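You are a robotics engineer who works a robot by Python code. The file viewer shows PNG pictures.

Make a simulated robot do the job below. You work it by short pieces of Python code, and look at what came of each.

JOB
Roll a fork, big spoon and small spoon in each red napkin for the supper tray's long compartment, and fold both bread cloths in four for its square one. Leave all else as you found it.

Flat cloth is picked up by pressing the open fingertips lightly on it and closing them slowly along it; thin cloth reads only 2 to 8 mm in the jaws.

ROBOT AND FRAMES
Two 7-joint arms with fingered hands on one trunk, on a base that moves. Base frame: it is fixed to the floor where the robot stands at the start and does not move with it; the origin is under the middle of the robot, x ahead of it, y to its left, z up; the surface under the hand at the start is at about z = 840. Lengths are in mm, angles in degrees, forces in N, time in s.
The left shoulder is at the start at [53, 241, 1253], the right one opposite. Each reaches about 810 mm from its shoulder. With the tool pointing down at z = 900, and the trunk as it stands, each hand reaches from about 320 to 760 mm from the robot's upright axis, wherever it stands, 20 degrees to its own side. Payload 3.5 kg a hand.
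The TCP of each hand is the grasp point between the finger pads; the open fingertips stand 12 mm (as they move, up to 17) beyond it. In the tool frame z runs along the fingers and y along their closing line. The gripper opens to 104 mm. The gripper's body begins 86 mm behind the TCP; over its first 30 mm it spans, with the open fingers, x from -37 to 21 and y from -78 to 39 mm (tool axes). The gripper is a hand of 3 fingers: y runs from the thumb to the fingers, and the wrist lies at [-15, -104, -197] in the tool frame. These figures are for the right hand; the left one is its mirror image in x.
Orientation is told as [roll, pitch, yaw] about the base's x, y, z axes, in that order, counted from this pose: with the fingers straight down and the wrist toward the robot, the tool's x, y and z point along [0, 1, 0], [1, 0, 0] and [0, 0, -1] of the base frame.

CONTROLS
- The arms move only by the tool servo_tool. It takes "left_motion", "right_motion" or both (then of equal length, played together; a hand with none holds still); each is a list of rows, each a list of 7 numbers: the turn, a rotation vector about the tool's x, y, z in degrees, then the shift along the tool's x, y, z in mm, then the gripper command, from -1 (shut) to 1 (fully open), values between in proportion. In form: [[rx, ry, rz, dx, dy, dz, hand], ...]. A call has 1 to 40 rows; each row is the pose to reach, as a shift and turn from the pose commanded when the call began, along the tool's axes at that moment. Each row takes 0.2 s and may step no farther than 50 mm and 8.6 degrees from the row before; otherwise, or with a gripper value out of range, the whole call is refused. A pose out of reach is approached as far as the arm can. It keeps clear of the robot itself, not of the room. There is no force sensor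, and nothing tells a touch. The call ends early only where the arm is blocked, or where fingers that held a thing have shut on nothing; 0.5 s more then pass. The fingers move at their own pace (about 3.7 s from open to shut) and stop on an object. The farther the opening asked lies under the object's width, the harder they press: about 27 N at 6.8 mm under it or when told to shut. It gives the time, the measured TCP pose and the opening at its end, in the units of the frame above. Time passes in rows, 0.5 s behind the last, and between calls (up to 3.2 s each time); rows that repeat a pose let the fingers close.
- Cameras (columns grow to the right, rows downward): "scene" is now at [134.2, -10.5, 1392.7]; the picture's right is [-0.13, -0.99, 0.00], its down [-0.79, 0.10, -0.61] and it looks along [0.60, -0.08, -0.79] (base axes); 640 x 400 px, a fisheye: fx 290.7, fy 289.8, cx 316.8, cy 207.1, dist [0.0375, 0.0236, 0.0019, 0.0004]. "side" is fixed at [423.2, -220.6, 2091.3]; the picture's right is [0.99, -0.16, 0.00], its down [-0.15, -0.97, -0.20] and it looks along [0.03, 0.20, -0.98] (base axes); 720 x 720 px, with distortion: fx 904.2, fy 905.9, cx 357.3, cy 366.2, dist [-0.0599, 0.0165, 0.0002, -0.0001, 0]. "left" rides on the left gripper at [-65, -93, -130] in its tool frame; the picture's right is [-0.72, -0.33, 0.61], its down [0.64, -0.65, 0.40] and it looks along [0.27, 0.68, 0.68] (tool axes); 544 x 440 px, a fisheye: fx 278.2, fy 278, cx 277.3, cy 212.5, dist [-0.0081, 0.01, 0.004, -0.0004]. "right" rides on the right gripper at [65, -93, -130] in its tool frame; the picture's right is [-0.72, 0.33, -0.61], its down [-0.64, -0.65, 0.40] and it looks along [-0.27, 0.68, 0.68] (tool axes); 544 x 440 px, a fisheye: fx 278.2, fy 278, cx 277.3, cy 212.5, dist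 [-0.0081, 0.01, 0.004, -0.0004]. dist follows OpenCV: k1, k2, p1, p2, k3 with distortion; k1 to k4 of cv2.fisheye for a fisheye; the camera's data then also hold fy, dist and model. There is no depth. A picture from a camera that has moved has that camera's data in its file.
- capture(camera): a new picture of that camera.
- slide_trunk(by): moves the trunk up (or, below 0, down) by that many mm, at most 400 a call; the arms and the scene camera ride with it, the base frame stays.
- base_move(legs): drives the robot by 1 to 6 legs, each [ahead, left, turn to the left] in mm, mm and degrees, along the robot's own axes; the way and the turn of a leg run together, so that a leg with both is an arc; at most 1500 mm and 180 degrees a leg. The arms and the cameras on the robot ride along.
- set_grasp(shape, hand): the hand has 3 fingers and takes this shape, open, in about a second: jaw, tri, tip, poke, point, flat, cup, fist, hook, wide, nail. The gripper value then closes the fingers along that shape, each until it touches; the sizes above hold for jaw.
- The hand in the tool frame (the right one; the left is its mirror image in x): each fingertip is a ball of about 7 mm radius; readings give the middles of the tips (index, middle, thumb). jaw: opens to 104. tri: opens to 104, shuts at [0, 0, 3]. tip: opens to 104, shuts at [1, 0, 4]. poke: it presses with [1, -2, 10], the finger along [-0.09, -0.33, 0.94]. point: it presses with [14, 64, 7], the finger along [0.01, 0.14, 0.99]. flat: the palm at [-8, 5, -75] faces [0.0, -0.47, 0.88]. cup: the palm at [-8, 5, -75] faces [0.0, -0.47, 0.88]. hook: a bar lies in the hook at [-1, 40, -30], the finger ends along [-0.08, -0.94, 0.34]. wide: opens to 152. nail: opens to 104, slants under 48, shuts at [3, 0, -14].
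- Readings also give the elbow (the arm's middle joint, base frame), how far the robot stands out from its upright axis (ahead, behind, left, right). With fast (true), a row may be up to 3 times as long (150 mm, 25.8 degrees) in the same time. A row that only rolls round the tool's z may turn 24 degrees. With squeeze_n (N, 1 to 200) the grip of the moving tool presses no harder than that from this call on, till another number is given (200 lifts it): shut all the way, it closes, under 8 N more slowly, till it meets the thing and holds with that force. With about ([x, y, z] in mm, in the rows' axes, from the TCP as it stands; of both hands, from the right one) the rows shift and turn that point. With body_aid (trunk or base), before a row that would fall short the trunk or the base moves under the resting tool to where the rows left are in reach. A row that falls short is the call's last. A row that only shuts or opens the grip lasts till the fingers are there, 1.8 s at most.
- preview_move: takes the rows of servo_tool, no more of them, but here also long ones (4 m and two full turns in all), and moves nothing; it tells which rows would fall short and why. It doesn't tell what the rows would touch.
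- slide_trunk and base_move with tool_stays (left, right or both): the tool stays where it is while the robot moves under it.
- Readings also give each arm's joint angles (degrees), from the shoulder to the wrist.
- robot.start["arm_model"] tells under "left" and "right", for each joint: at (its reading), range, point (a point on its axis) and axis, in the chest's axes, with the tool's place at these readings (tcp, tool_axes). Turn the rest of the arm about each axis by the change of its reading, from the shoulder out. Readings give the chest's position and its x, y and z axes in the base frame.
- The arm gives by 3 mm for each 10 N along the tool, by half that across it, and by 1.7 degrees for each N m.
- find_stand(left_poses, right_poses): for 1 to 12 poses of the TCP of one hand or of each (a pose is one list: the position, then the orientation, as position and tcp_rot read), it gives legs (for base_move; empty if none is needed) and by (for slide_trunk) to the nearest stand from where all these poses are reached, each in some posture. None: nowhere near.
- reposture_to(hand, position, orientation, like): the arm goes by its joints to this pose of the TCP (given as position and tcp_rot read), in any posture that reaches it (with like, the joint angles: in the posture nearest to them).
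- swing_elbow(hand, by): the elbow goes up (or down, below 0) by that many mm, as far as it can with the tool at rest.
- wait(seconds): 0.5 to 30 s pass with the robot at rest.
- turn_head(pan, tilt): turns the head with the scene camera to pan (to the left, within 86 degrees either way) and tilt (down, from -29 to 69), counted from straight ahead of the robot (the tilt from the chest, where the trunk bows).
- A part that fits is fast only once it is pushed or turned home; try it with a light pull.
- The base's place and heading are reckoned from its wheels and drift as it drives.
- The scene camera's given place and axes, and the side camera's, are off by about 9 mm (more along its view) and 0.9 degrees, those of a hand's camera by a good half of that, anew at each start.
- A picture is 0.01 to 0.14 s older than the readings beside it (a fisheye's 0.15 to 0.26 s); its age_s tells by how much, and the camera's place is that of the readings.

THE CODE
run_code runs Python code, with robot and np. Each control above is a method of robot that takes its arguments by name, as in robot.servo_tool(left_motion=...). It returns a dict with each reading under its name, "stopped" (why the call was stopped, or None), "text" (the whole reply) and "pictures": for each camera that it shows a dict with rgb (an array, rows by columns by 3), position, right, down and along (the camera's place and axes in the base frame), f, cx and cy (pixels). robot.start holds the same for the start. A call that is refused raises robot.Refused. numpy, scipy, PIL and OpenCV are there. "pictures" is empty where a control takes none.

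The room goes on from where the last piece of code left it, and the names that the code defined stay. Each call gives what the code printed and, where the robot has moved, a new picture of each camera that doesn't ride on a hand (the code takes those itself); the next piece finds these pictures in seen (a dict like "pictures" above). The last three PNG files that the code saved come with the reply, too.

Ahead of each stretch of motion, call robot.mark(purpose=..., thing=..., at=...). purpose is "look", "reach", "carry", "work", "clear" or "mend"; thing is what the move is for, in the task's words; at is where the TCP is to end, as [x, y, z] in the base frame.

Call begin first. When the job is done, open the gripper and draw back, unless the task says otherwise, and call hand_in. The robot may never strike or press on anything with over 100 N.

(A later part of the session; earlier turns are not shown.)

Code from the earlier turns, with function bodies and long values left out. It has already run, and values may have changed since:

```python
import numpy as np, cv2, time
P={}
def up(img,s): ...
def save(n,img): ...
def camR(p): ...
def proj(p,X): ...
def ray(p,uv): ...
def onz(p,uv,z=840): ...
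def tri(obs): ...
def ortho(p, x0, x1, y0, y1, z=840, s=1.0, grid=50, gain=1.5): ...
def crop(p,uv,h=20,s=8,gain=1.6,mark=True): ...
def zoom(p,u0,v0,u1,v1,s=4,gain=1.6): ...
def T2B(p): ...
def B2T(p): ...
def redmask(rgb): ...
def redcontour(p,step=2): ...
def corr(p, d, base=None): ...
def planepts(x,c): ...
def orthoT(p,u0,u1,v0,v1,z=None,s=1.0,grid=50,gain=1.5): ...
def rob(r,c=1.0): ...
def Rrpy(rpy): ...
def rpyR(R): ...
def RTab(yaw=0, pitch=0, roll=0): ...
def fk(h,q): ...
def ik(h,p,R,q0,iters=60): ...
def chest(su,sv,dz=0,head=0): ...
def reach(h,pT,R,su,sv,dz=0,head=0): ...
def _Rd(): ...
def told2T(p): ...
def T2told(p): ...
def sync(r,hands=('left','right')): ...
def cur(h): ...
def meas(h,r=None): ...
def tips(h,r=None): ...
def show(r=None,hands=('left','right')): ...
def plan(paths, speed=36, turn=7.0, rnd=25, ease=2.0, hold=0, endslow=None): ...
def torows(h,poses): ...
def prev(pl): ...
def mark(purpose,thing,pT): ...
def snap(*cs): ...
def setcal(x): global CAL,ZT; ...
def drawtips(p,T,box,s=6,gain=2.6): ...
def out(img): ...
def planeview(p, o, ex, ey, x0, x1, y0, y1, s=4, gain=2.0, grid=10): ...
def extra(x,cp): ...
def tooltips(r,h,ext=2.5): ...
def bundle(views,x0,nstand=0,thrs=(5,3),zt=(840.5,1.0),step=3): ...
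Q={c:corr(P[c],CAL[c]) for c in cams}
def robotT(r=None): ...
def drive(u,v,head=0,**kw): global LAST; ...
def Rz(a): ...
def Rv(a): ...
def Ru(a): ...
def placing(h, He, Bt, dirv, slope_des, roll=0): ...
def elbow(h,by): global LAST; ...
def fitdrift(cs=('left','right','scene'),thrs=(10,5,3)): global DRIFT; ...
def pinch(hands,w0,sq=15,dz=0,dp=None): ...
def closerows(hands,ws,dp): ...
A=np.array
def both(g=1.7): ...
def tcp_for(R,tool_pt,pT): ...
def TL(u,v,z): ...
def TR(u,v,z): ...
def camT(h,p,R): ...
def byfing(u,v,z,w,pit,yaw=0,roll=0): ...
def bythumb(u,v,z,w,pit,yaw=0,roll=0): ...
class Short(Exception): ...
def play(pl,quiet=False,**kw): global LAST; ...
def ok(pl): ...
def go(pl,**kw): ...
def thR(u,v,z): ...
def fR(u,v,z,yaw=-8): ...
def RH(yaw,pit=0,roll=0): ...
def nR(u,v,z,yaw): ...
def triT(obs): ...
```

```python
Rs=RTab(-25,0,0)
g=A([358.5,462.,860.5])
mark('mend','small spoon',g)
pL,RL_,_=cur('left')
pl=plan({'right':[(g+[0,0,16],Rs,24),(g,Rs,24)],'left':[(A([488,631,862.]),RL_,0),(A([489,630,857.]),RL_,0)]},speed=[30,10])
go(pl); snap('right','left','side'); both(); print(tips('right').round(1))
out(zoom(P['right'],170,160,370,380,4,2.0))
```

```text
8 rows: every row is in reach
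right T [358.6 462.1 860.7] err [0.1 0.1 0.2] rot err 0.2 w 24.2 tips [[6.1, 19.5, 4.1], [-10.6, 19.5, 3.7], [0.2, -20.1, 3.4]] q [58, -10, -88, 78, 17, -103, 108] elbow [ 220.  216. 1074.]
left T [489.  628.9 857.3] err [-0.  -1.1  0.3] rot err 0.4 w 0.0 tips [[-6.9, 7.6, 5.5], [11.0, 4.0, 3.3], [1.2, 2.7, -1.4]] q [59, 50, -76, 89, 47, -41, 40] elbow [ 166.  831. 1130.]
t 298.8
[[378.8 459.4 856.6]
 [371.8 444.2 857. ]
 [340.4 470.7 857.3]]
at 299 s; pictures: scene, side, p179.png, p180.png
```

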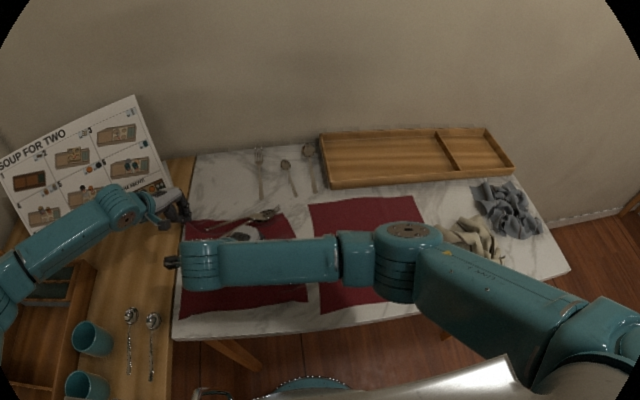

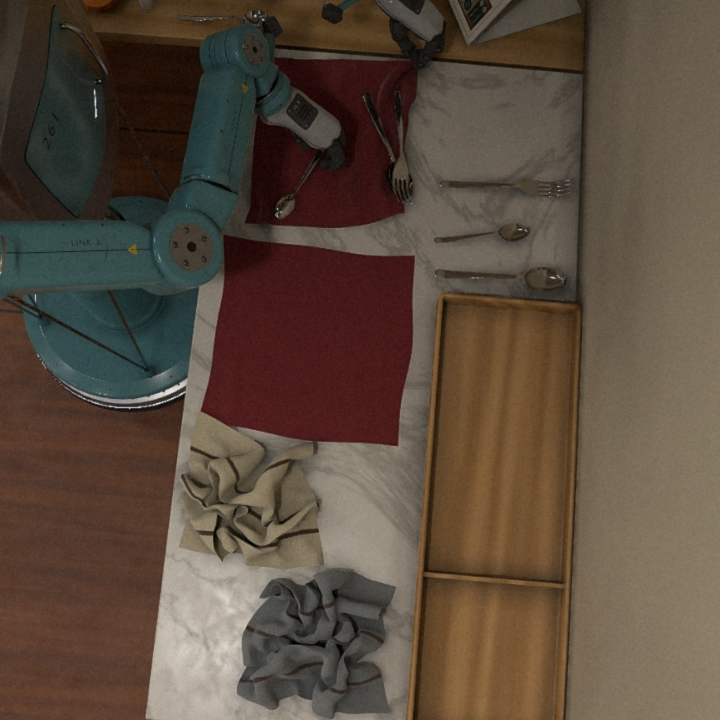

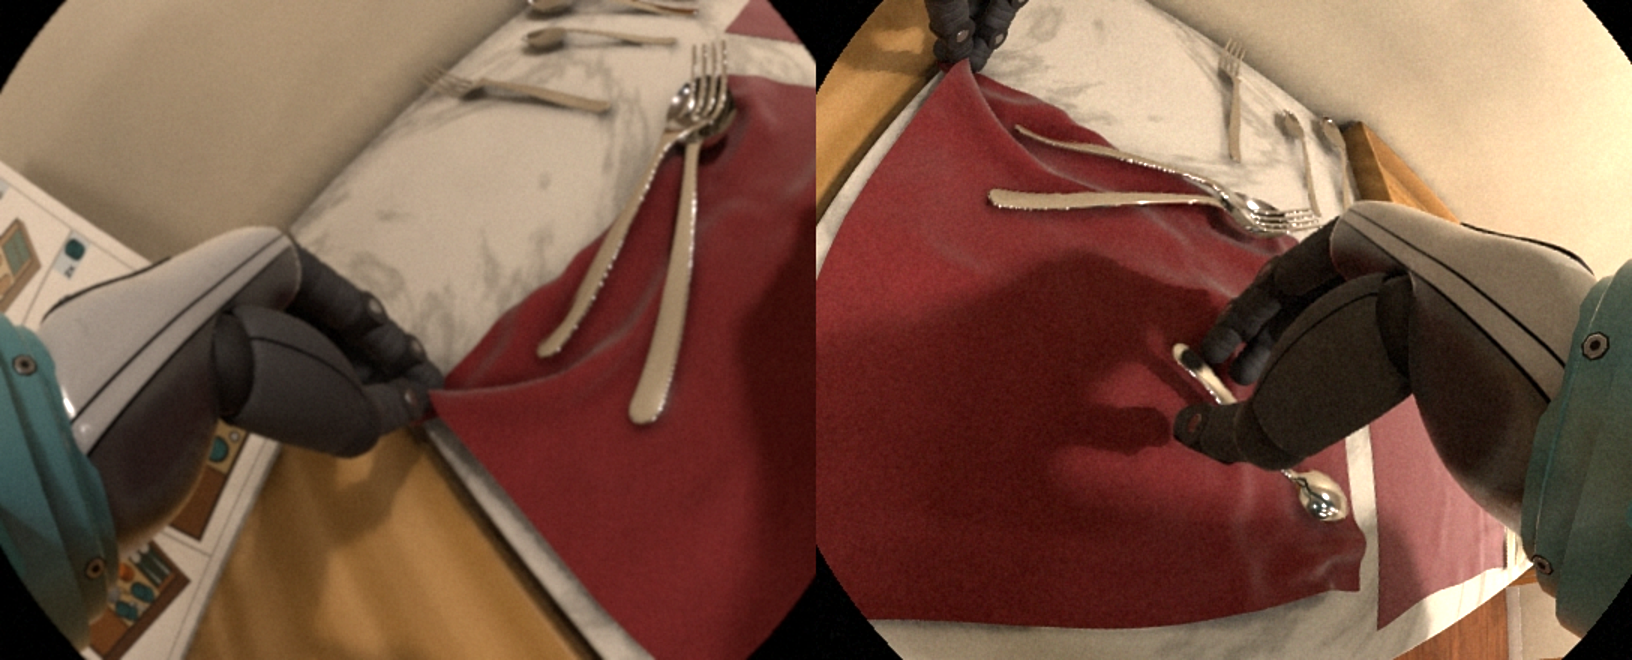

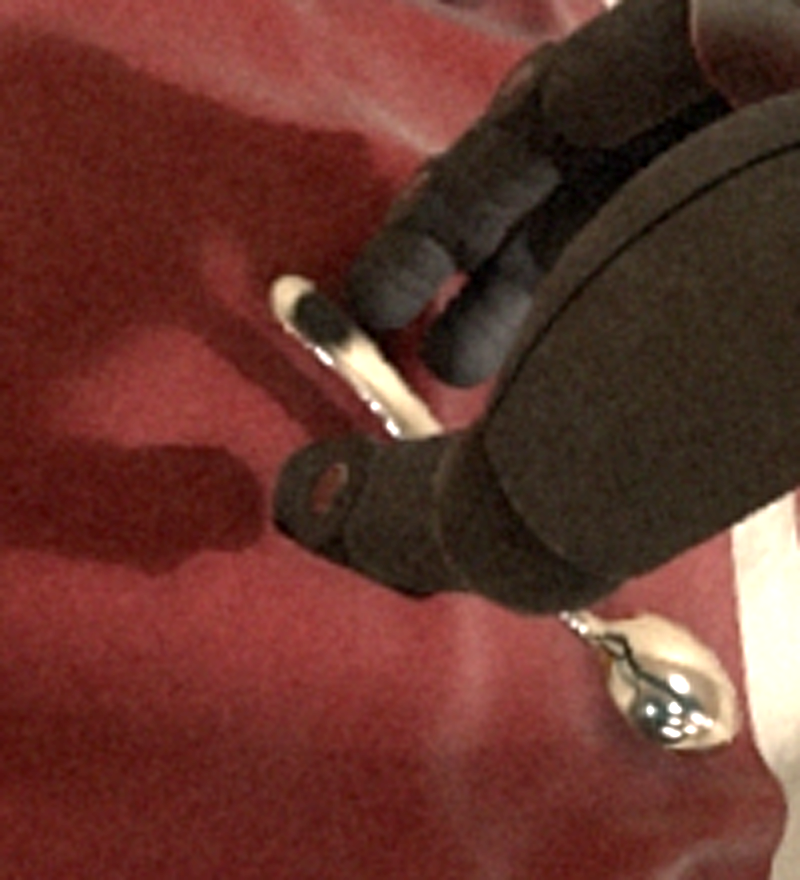

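```python
p,R,_=cur('right')
pl={'right':[(p,R,16),(p,R,0),(p,R,0)]}
r=play(pl,squeeze_n=8); snap('right'); out(zoom(P['right'],170,160,370,380,4,2.0))
```

```text
right T [358.6 461.9 860.6] err [ 0.1 -0.1  0.1] rot err 0.2 w 0.0 tips [[5.5, 4.2, 3.4], [-10.9, 3.2, 4.3], [-0.1, -7.2, 2.6]] q [58, -9, -88, 78, 17, -103, 108] elbow [ 220.  216. 1074.]
t 301.0
at 301 s; pictures: scene, side, p181.png
```

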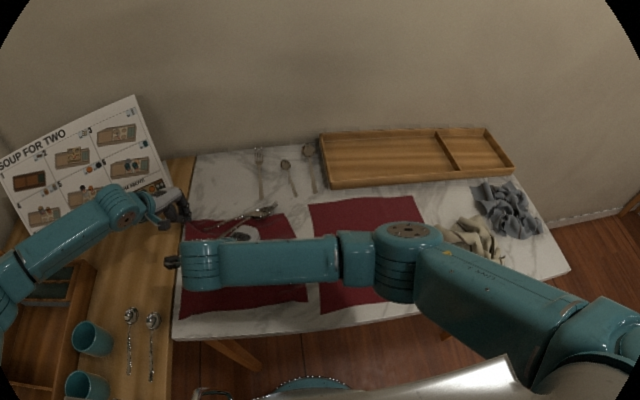

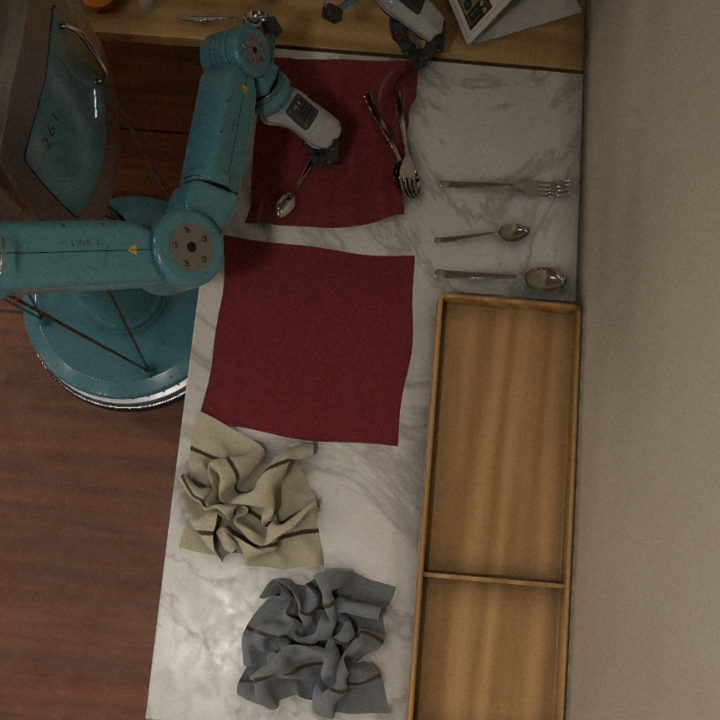

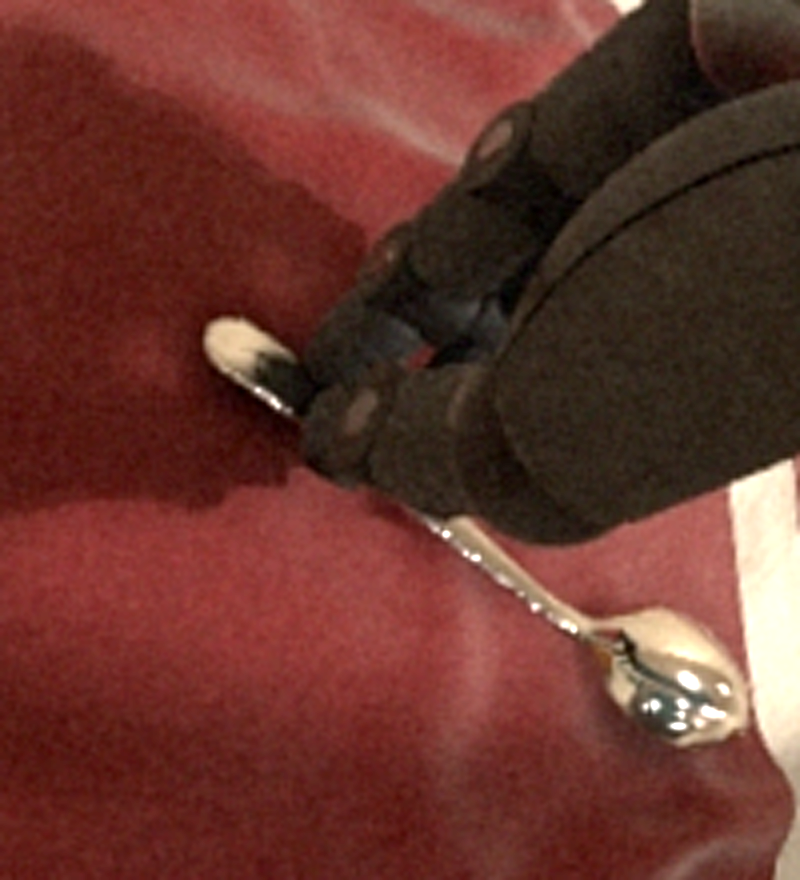

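```python
snap('side','right','left')
out(orthoT(Q['side'],295,385,345,490,z=848,s=8,grid=10,gain=1.9))
out(orthoT(Q['right'],295,385,345,490,z=848,s=8,grid=10,gain=1.9))
out(orthoT(Q['side'],400,540,360,640,z=848,s=4,grid=20,gain=1.9))
print(B2T(Q['right']['position']),tips('right').round(1))
```

```text
[295.97133562 556.90808254 989.29453478] [[364.7 465.1 857.2]
 [356.9 450.6 856.3]
 [352.  464.8 858. ]]
at 301 s; pictures: p182.png, p183.png, p184.png
```

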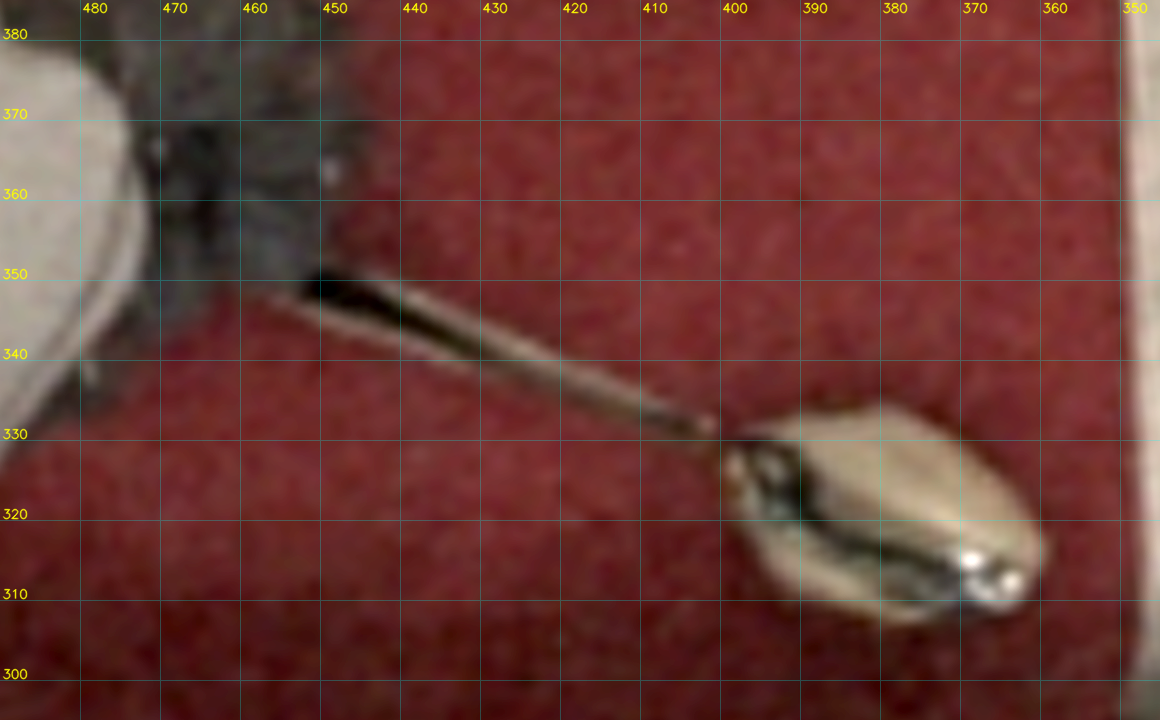

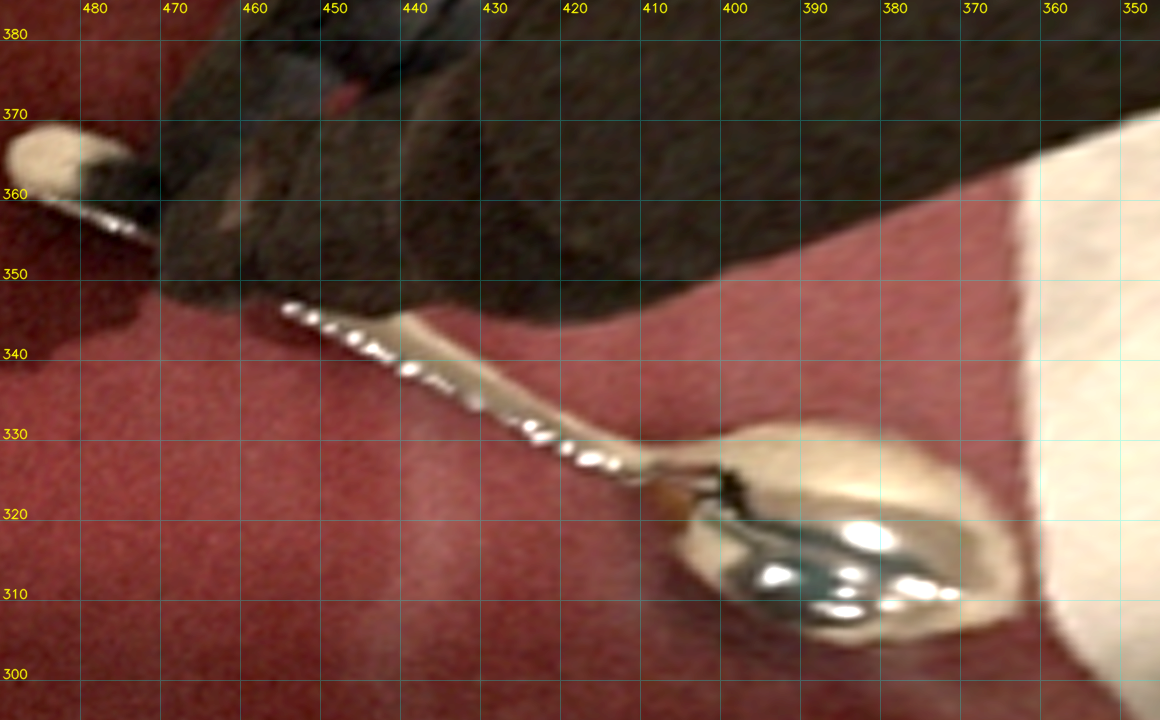

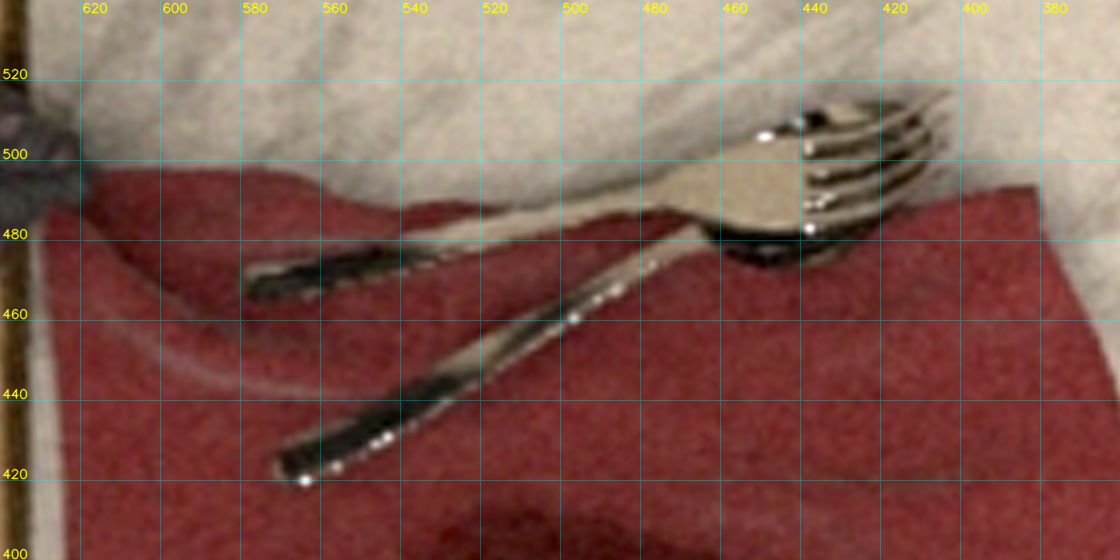

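```python
Rs=RTab(-21,0,0)
g=A([356.,464.,853.6])
mark('mend','small spoon',g)
p,R,_=cur('right')
pl=plan({'right':[(A([356,464,861.]),Rs,24),(A([356,464,861.]),Rs,24),(g,Rs,24)]},speed=[30,30,5],ease=1.0)
go(pl); snap('right'); out(zoom(P['right'],170,160,370,380,4,2.0))
out(orthoT(Q['right'],295,385,345,500,z=853,s=7,grid=10,gain=1.9)); print(tips('right').round(1))
```

```text
7 rows: every row is in reach
right T [355.9 463.5 853.4] err [-0.1 -0.5 -0.2] rot err 0.2 w 22.6 tips [[5.9, 19.0, 5.0], [-10.8, 18.9, 4.0], [-1.5, -20.2, 3.4]] q [57, -8, -89, 80, 16, -101, 106] elbow [ 220.  211. 1071.]
t 303.0
[[375.8 462.2 848.4]
 [369.7 446.7 849.5]
 [336.5 469.4 850. ]]
at 303 s; pictures: scene, side, p185.png, p186.png
```

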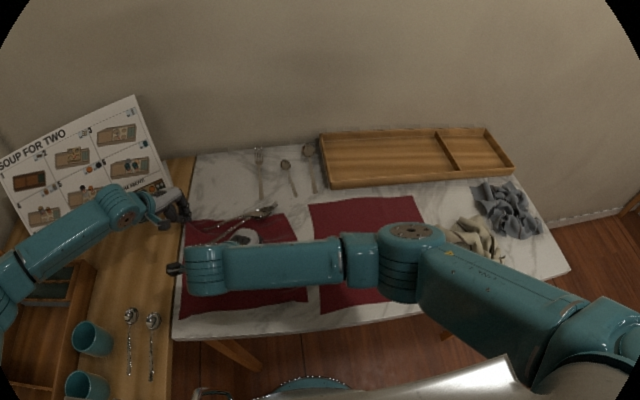

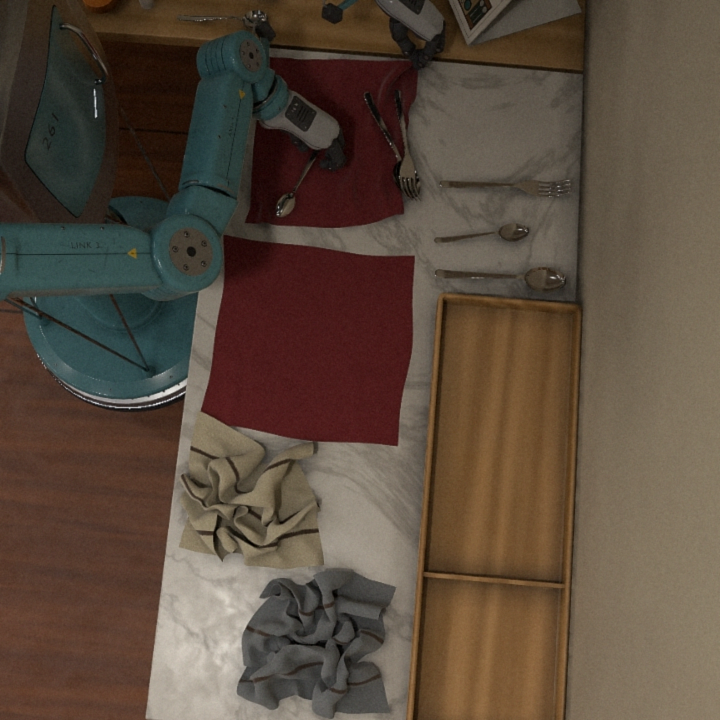

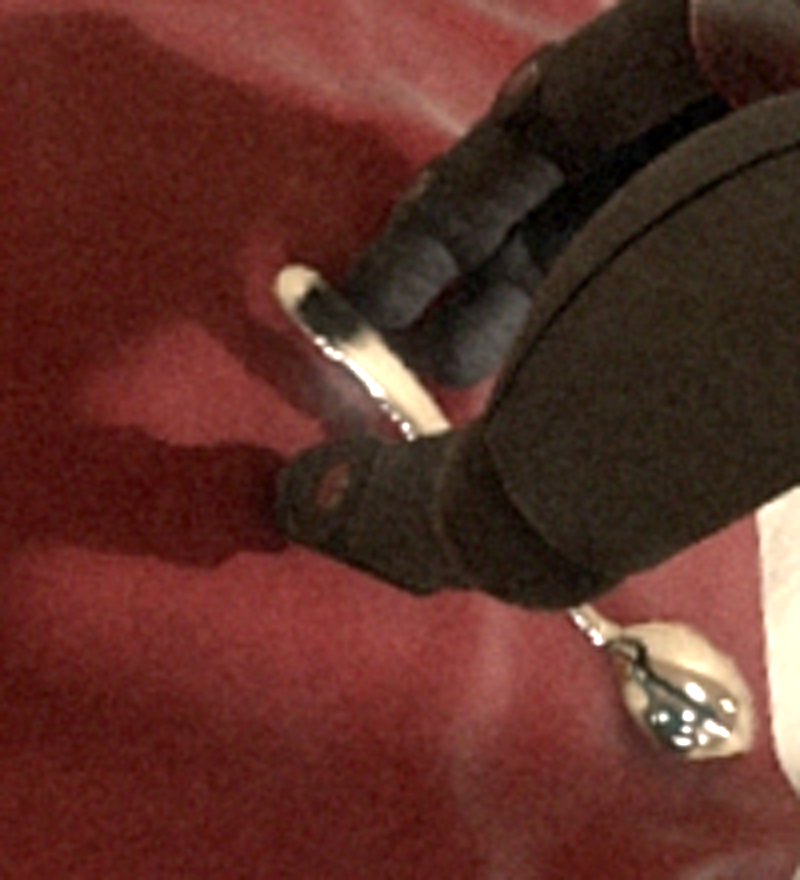

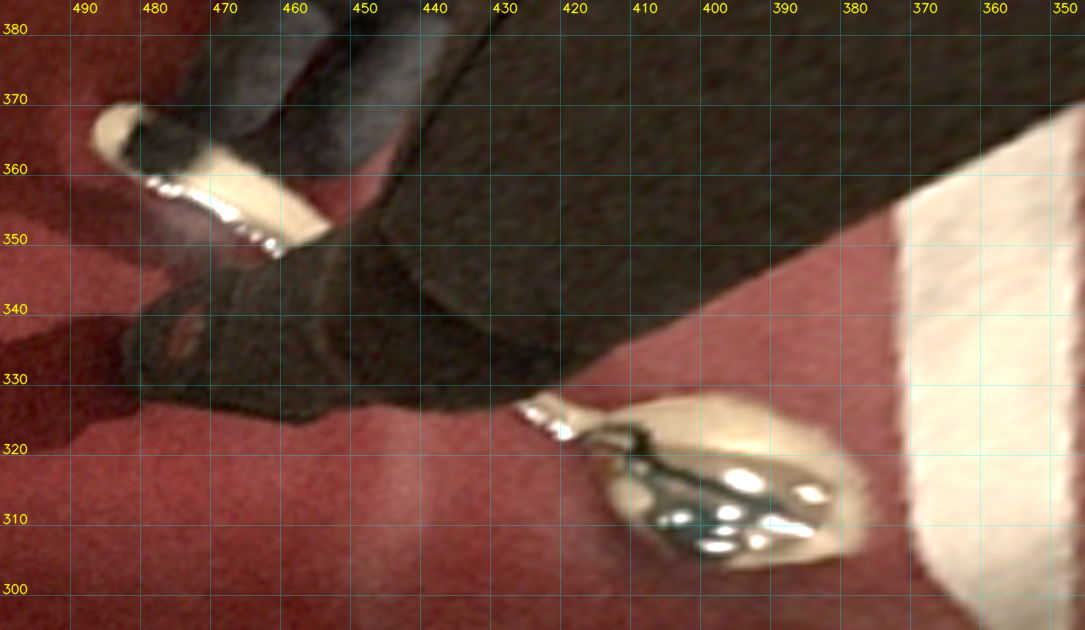

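```python
p,R,_=cur('right')
pl={'right':[(p,R,15),(p,R,0),(p,R,0)]}
r=play(pl,squeeze_n=8); snap('right'); out(zoom(P['right'],170,160,370,380,4,2.0))
```

```text
right T [355.9 463.5 853.5] err [-0.1 -0.5 -0.1] rot err 0.1 w 0.0 tips [[7.2, 3.1, 3.2], [-11.1, 1.9, 2.9], [-1.8, -5.6, 2.0]] q [57, -8, -89, 80, 16, -101, 106] elbow [ 220.  211. 1071.]
t 305.5
at 305 s; pictures: scene, side, p187.png
```

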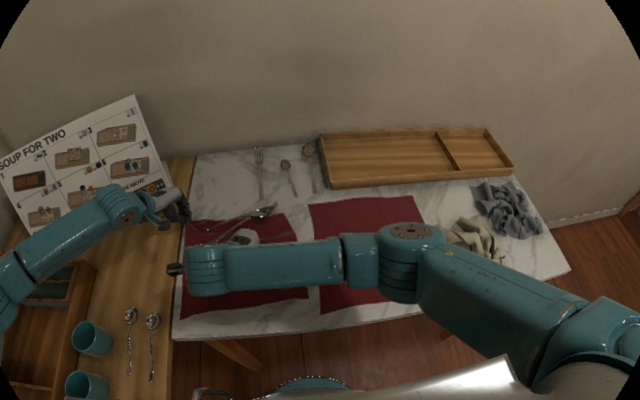

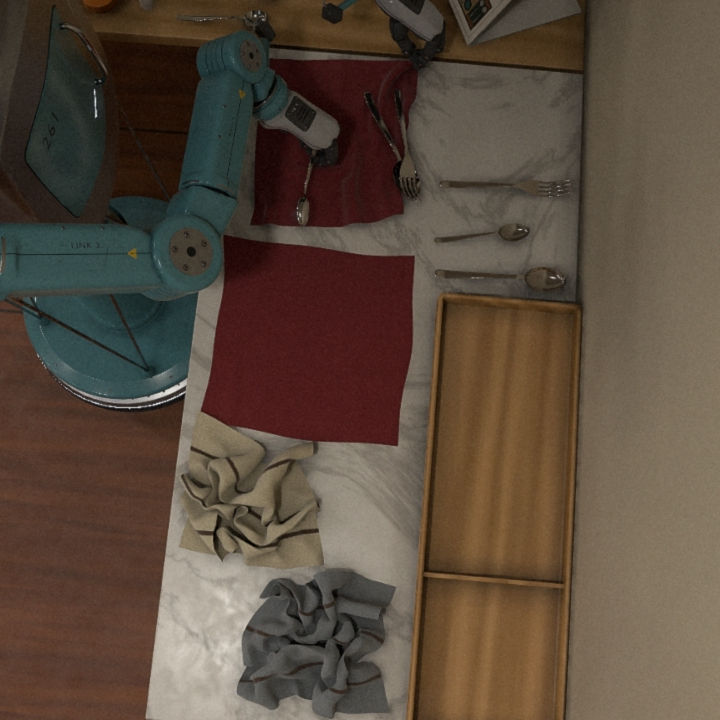

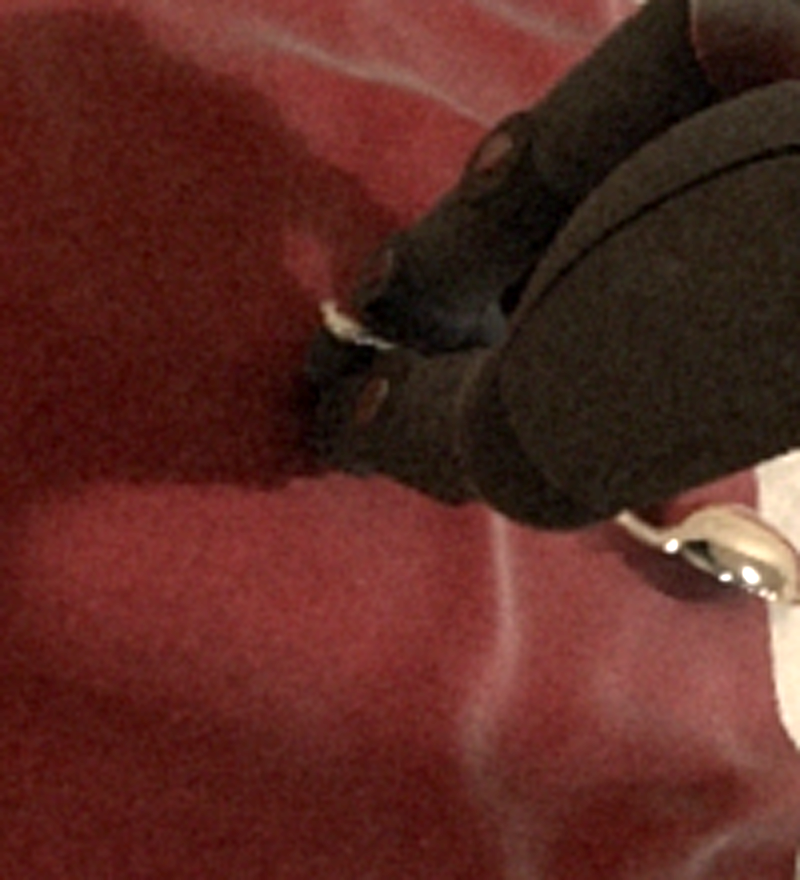

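```python
snap('side','right','left')
out(orthoT(Q['side'],240,540,330,640,z=848,s=3.4,grid=20,gain=1.9))
out(orthoT(Q['right'],240,540,330,640,z=844,s=3.4,grid=20,gain=1.9))
out(zoom(P['right'],230,210,400,340,6,2.4))
```

```text
at 305 s; pictures: p188.png, p189.png, p190.png
```

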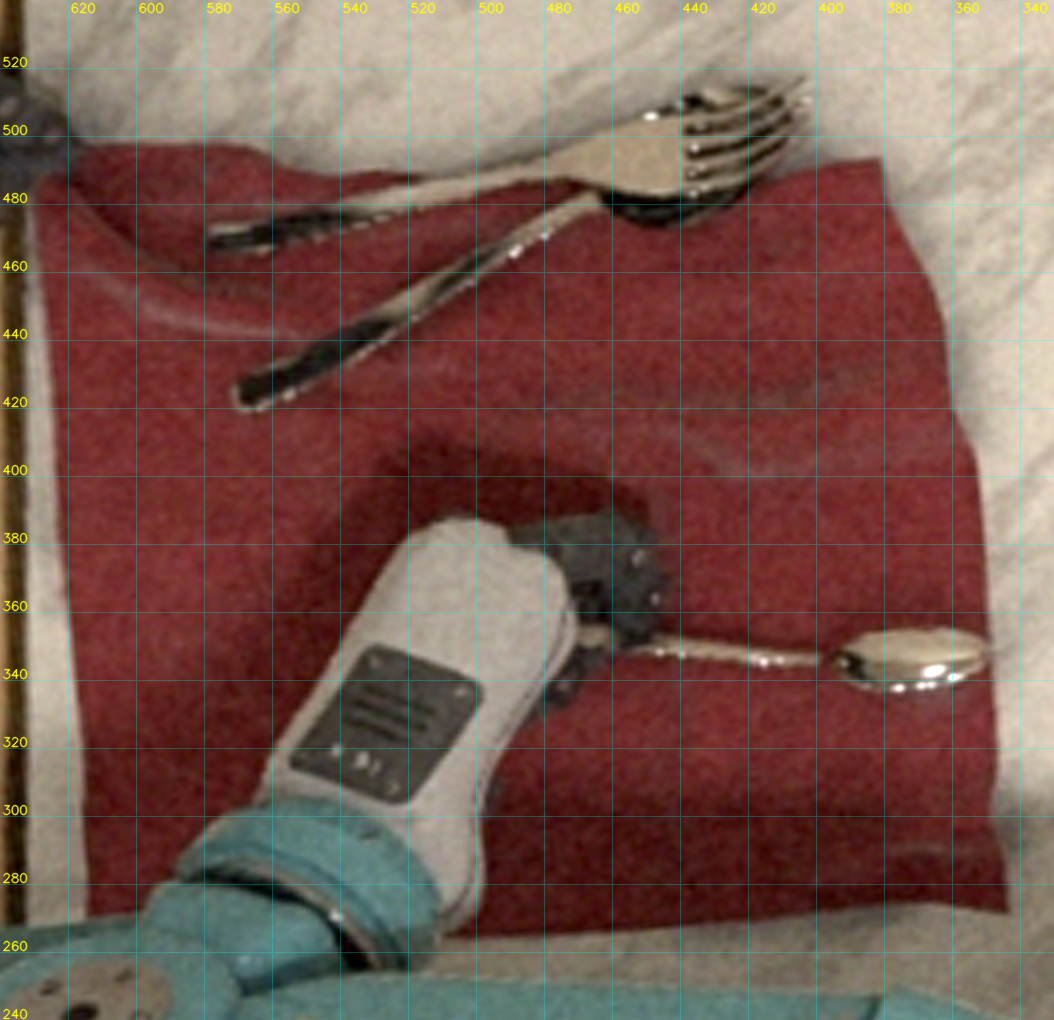

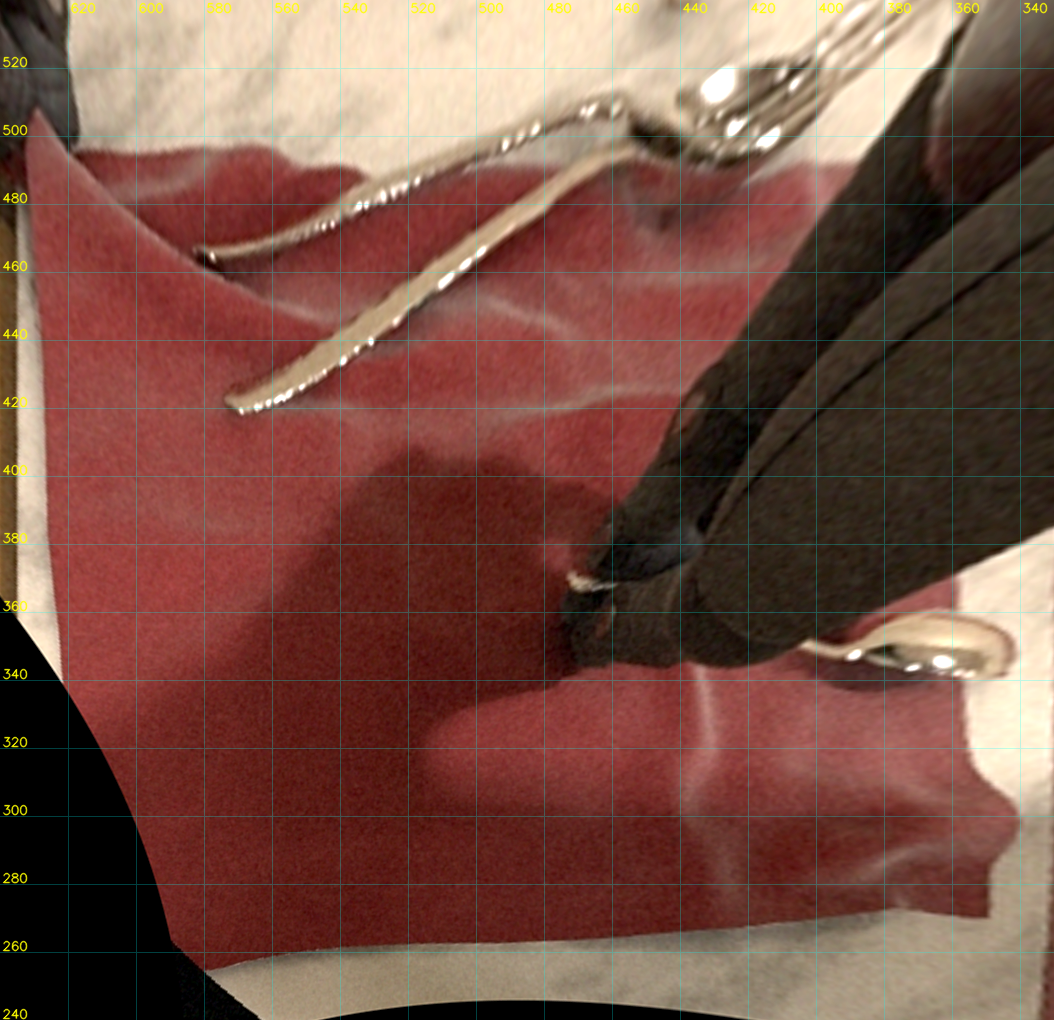

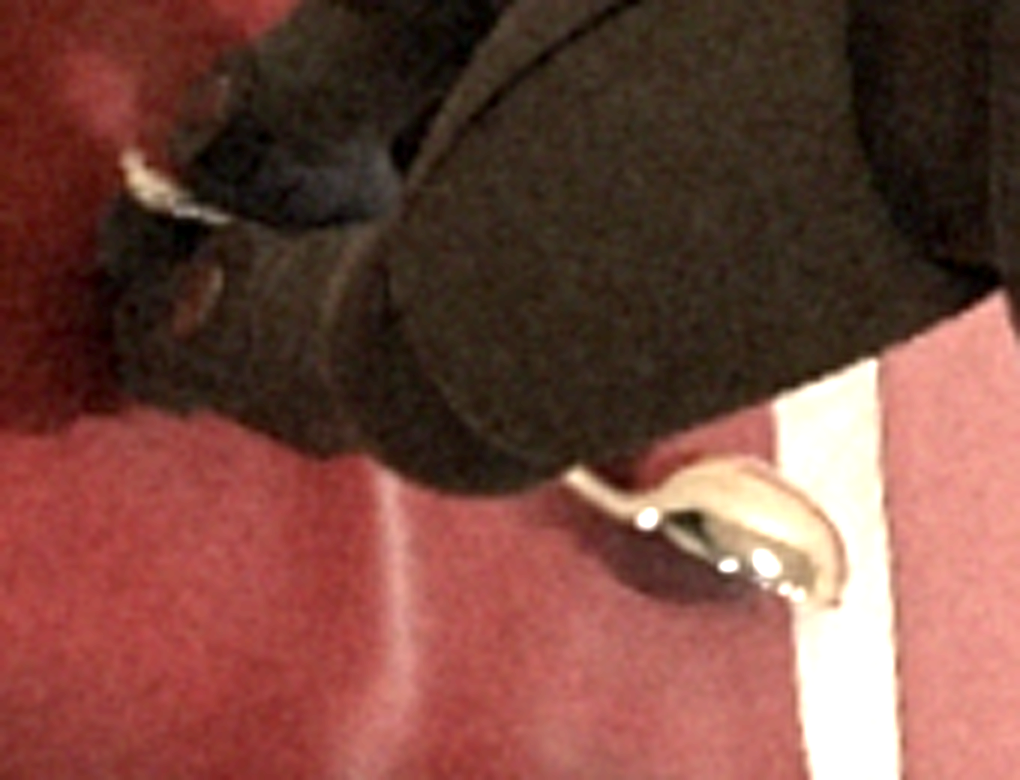

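```python
p,R,_=cur('right')
R2=RTab(-18,0,0)
g=A([351.,556.,857.])
mark('mend','small spoon',g)
pl=plan({'right':[(p+[0,2,5],R,0),(A([352,520,858.5]),R2,0),(g,R2,0)]},speed=[4,12,12])
go(pl); snap('right','side'); out(zoom(P['right'],170,160,420,380,4,2.0))
out(orthoT(Q['side'],240,540,330,640,z=848,s=3.4,grid=20,gain=1.9))
```

```text
11 rows: right hand would fall short: row 9, 10, 11 (row 9: joint 2 at its end (1 is at the shoulder); short by 5.0 mm and 0.0 degrees; no clear posture reaches the last pose from here; it does with the base 71.0 mm ahead and 71.0 to the left; it does with the tool turned by [15.0, 3.0, 0.0] degrees about th
Traceback (most recent call last):
  File "code145", line 6, in <module>
    go(pl); snap('right','side'); out(zoom(P['right'],170,160,420,380,4,2.0))
    ~~^^^^
  File "code107", line 9, in go
    if not ok(pl): raise Short()
                   ^^^^^^^^^^^^^
Short
at 305 s; pictures: scene, side
```

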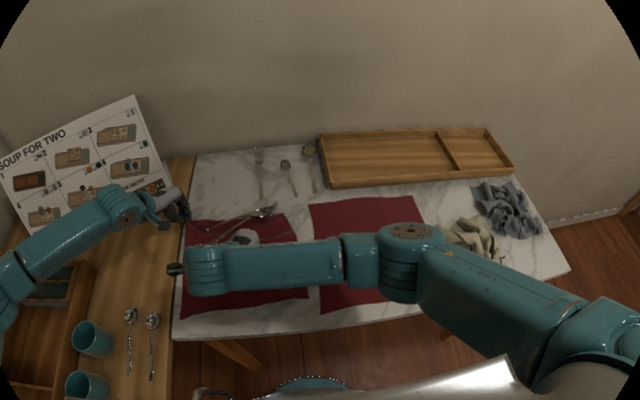

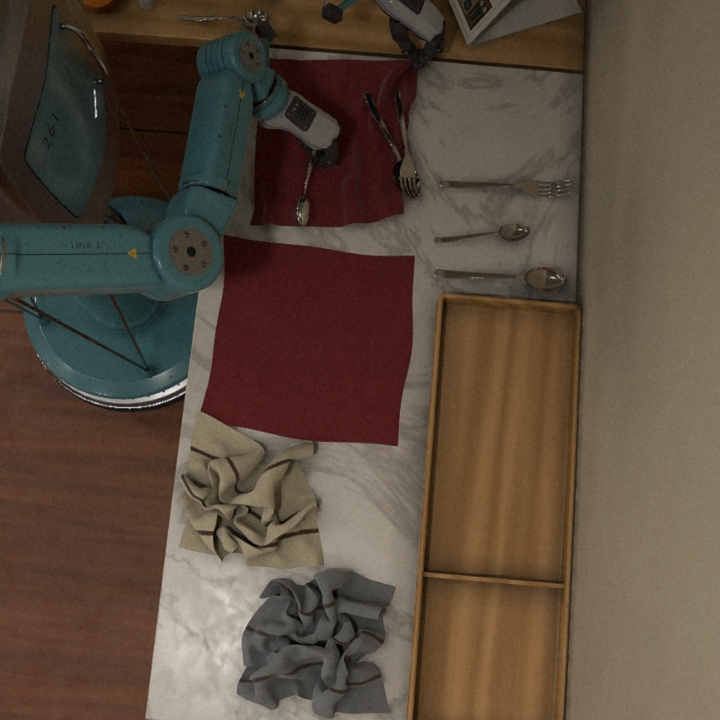

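```python
for rl in (8,12,16):
    R2=RTab(-16,0,rl)
    pl=plan({'right':[(p+[0,2,5],R,0),(A([352,510,858.5]),RTab(-18,0,rl/2),0),(g,R2,0)]},speed=[4,12,12])
    if ok(pl): print(rl); break
else: raise Short()
play(pl); snap('right','side'); out(zoom(P['right'],170,160,420,380,4,2.0))
out(orthoT(Q['side'],240,540,330,640,z=848,s=3.4,grid=20,gain=1.9))
```

```text
11 rows: every row is in reach
8
right T [351.  556.  857.2] err [0.  0.  0.2] rot err 0.3 w 0.0 tips [[5.5, 2.6, 3.7], [-11.1, 1.9, 2.9], [-0.8, -5.4, 2.1]] q [57, -20, -89, 65, 15, -89, 105] elbow [ 202.  267. 1082.]
t 307.9
at 308 s; pictures: scene, side, p191.png, p192.png
```

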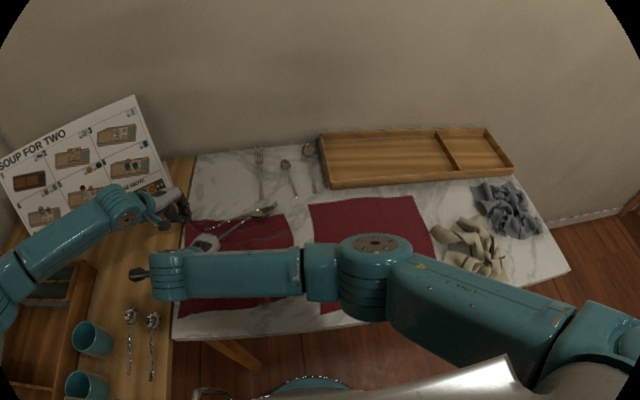

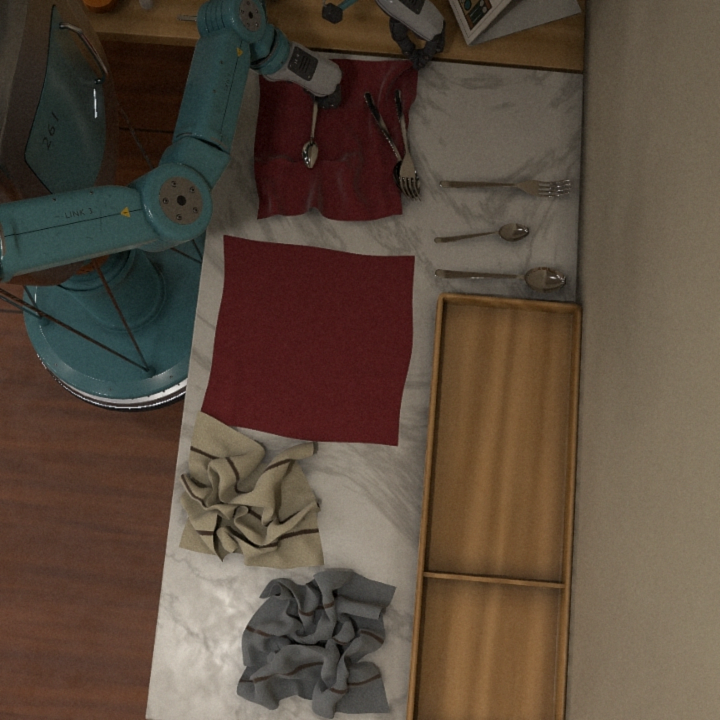

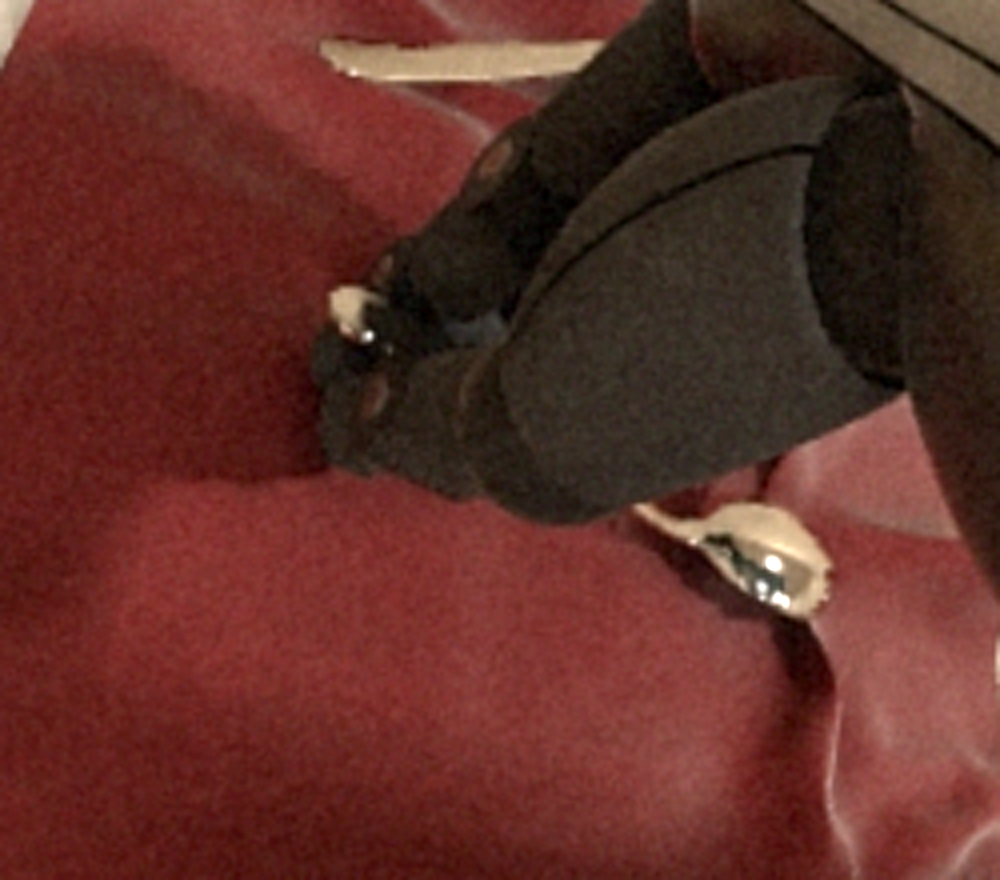

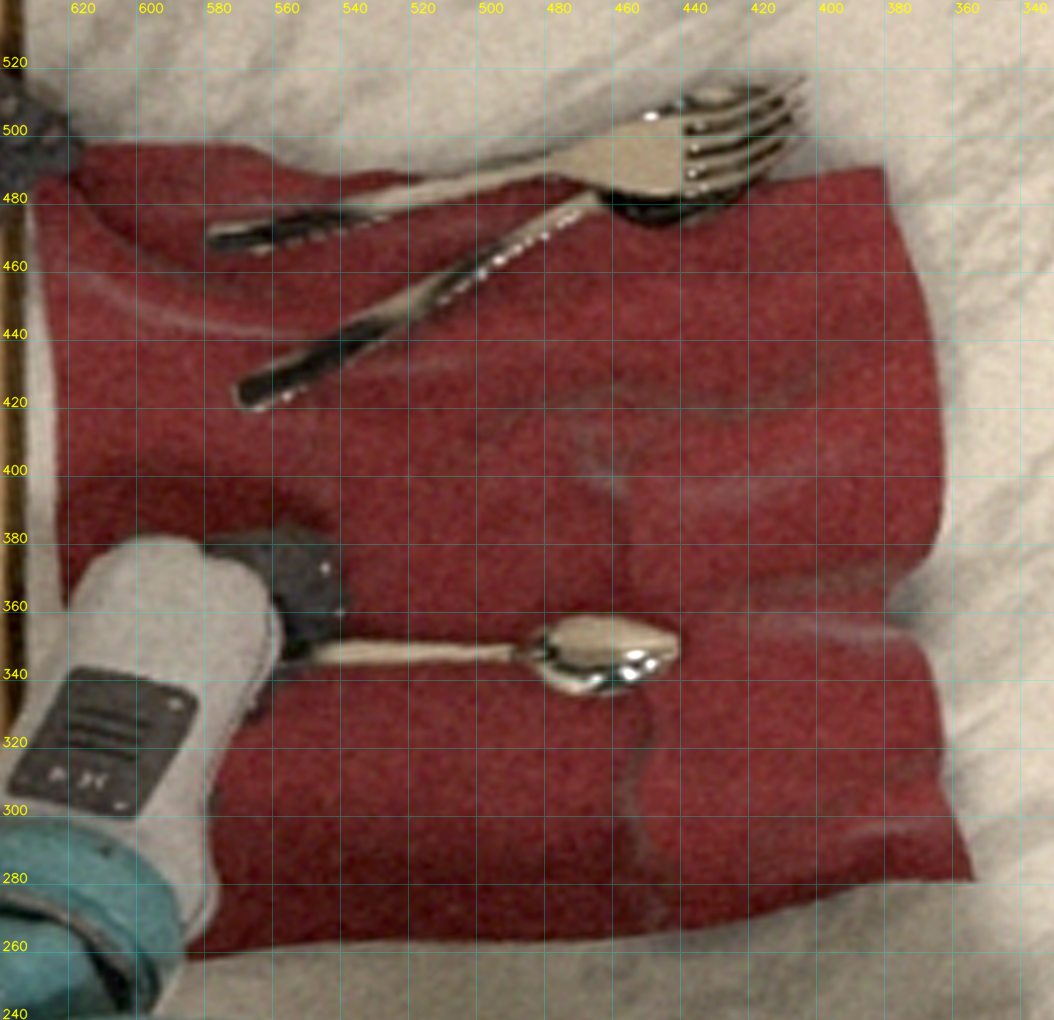

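```python
p,R,_=cur('right')
mark('clear','small spoon',p+[0,-20,28])
pl=plan({'right':[(p+[-2,0,-2],R,26),(p+[-2,-4,22],R,26)]},speed=[20,14],ease=1.0)
go(pl)
mark('mend','red napkin',[357,372,851.3])
R1=RTab(0,0,0)
pl=plan({'right':[(A([352,470,884.]),RTab(-8,0,3),26),(A([357,402,878.]),R1,26),(A([357,400,866.]),R1,26)]},speed=[36,30,10])
go(pl); snap('right','side'); both()
out(orthoT(Q['side'],240,540,330,640,z=846,s=3.4,grid=20,gain=1.9))
```

```text
8 rows: every row is in reach
right T [349.5 551.9 879.4] err [ 0.5 -0.1  0.4] rot err 0.3 w 27.0 tips [[6.5, 19.9, 4.6], [-11.9, 20.5, 4.2], [0.0, -20.4, 2.7]] q [58, -18, -87, 70, 16, -93, 104] elbow [ 209.  260. 1086.]
t 311.8
8 rows: every row is in reach
right T [356.9 400.2 866. ] err [-0.1  0.2  0. ] rot err 0.2 w 27.0 tips [[6.5, 19.9, 4.6], [-11.9, 20.5, 4.2], [0.0, -20.4, 2.7]] q [62, 11, -92, 102, 19, -90, 92] elbow [ 238.  107. 1084.]
t 313.7
at 314 s; pictures: scene, side, p193.png, p194.png
```

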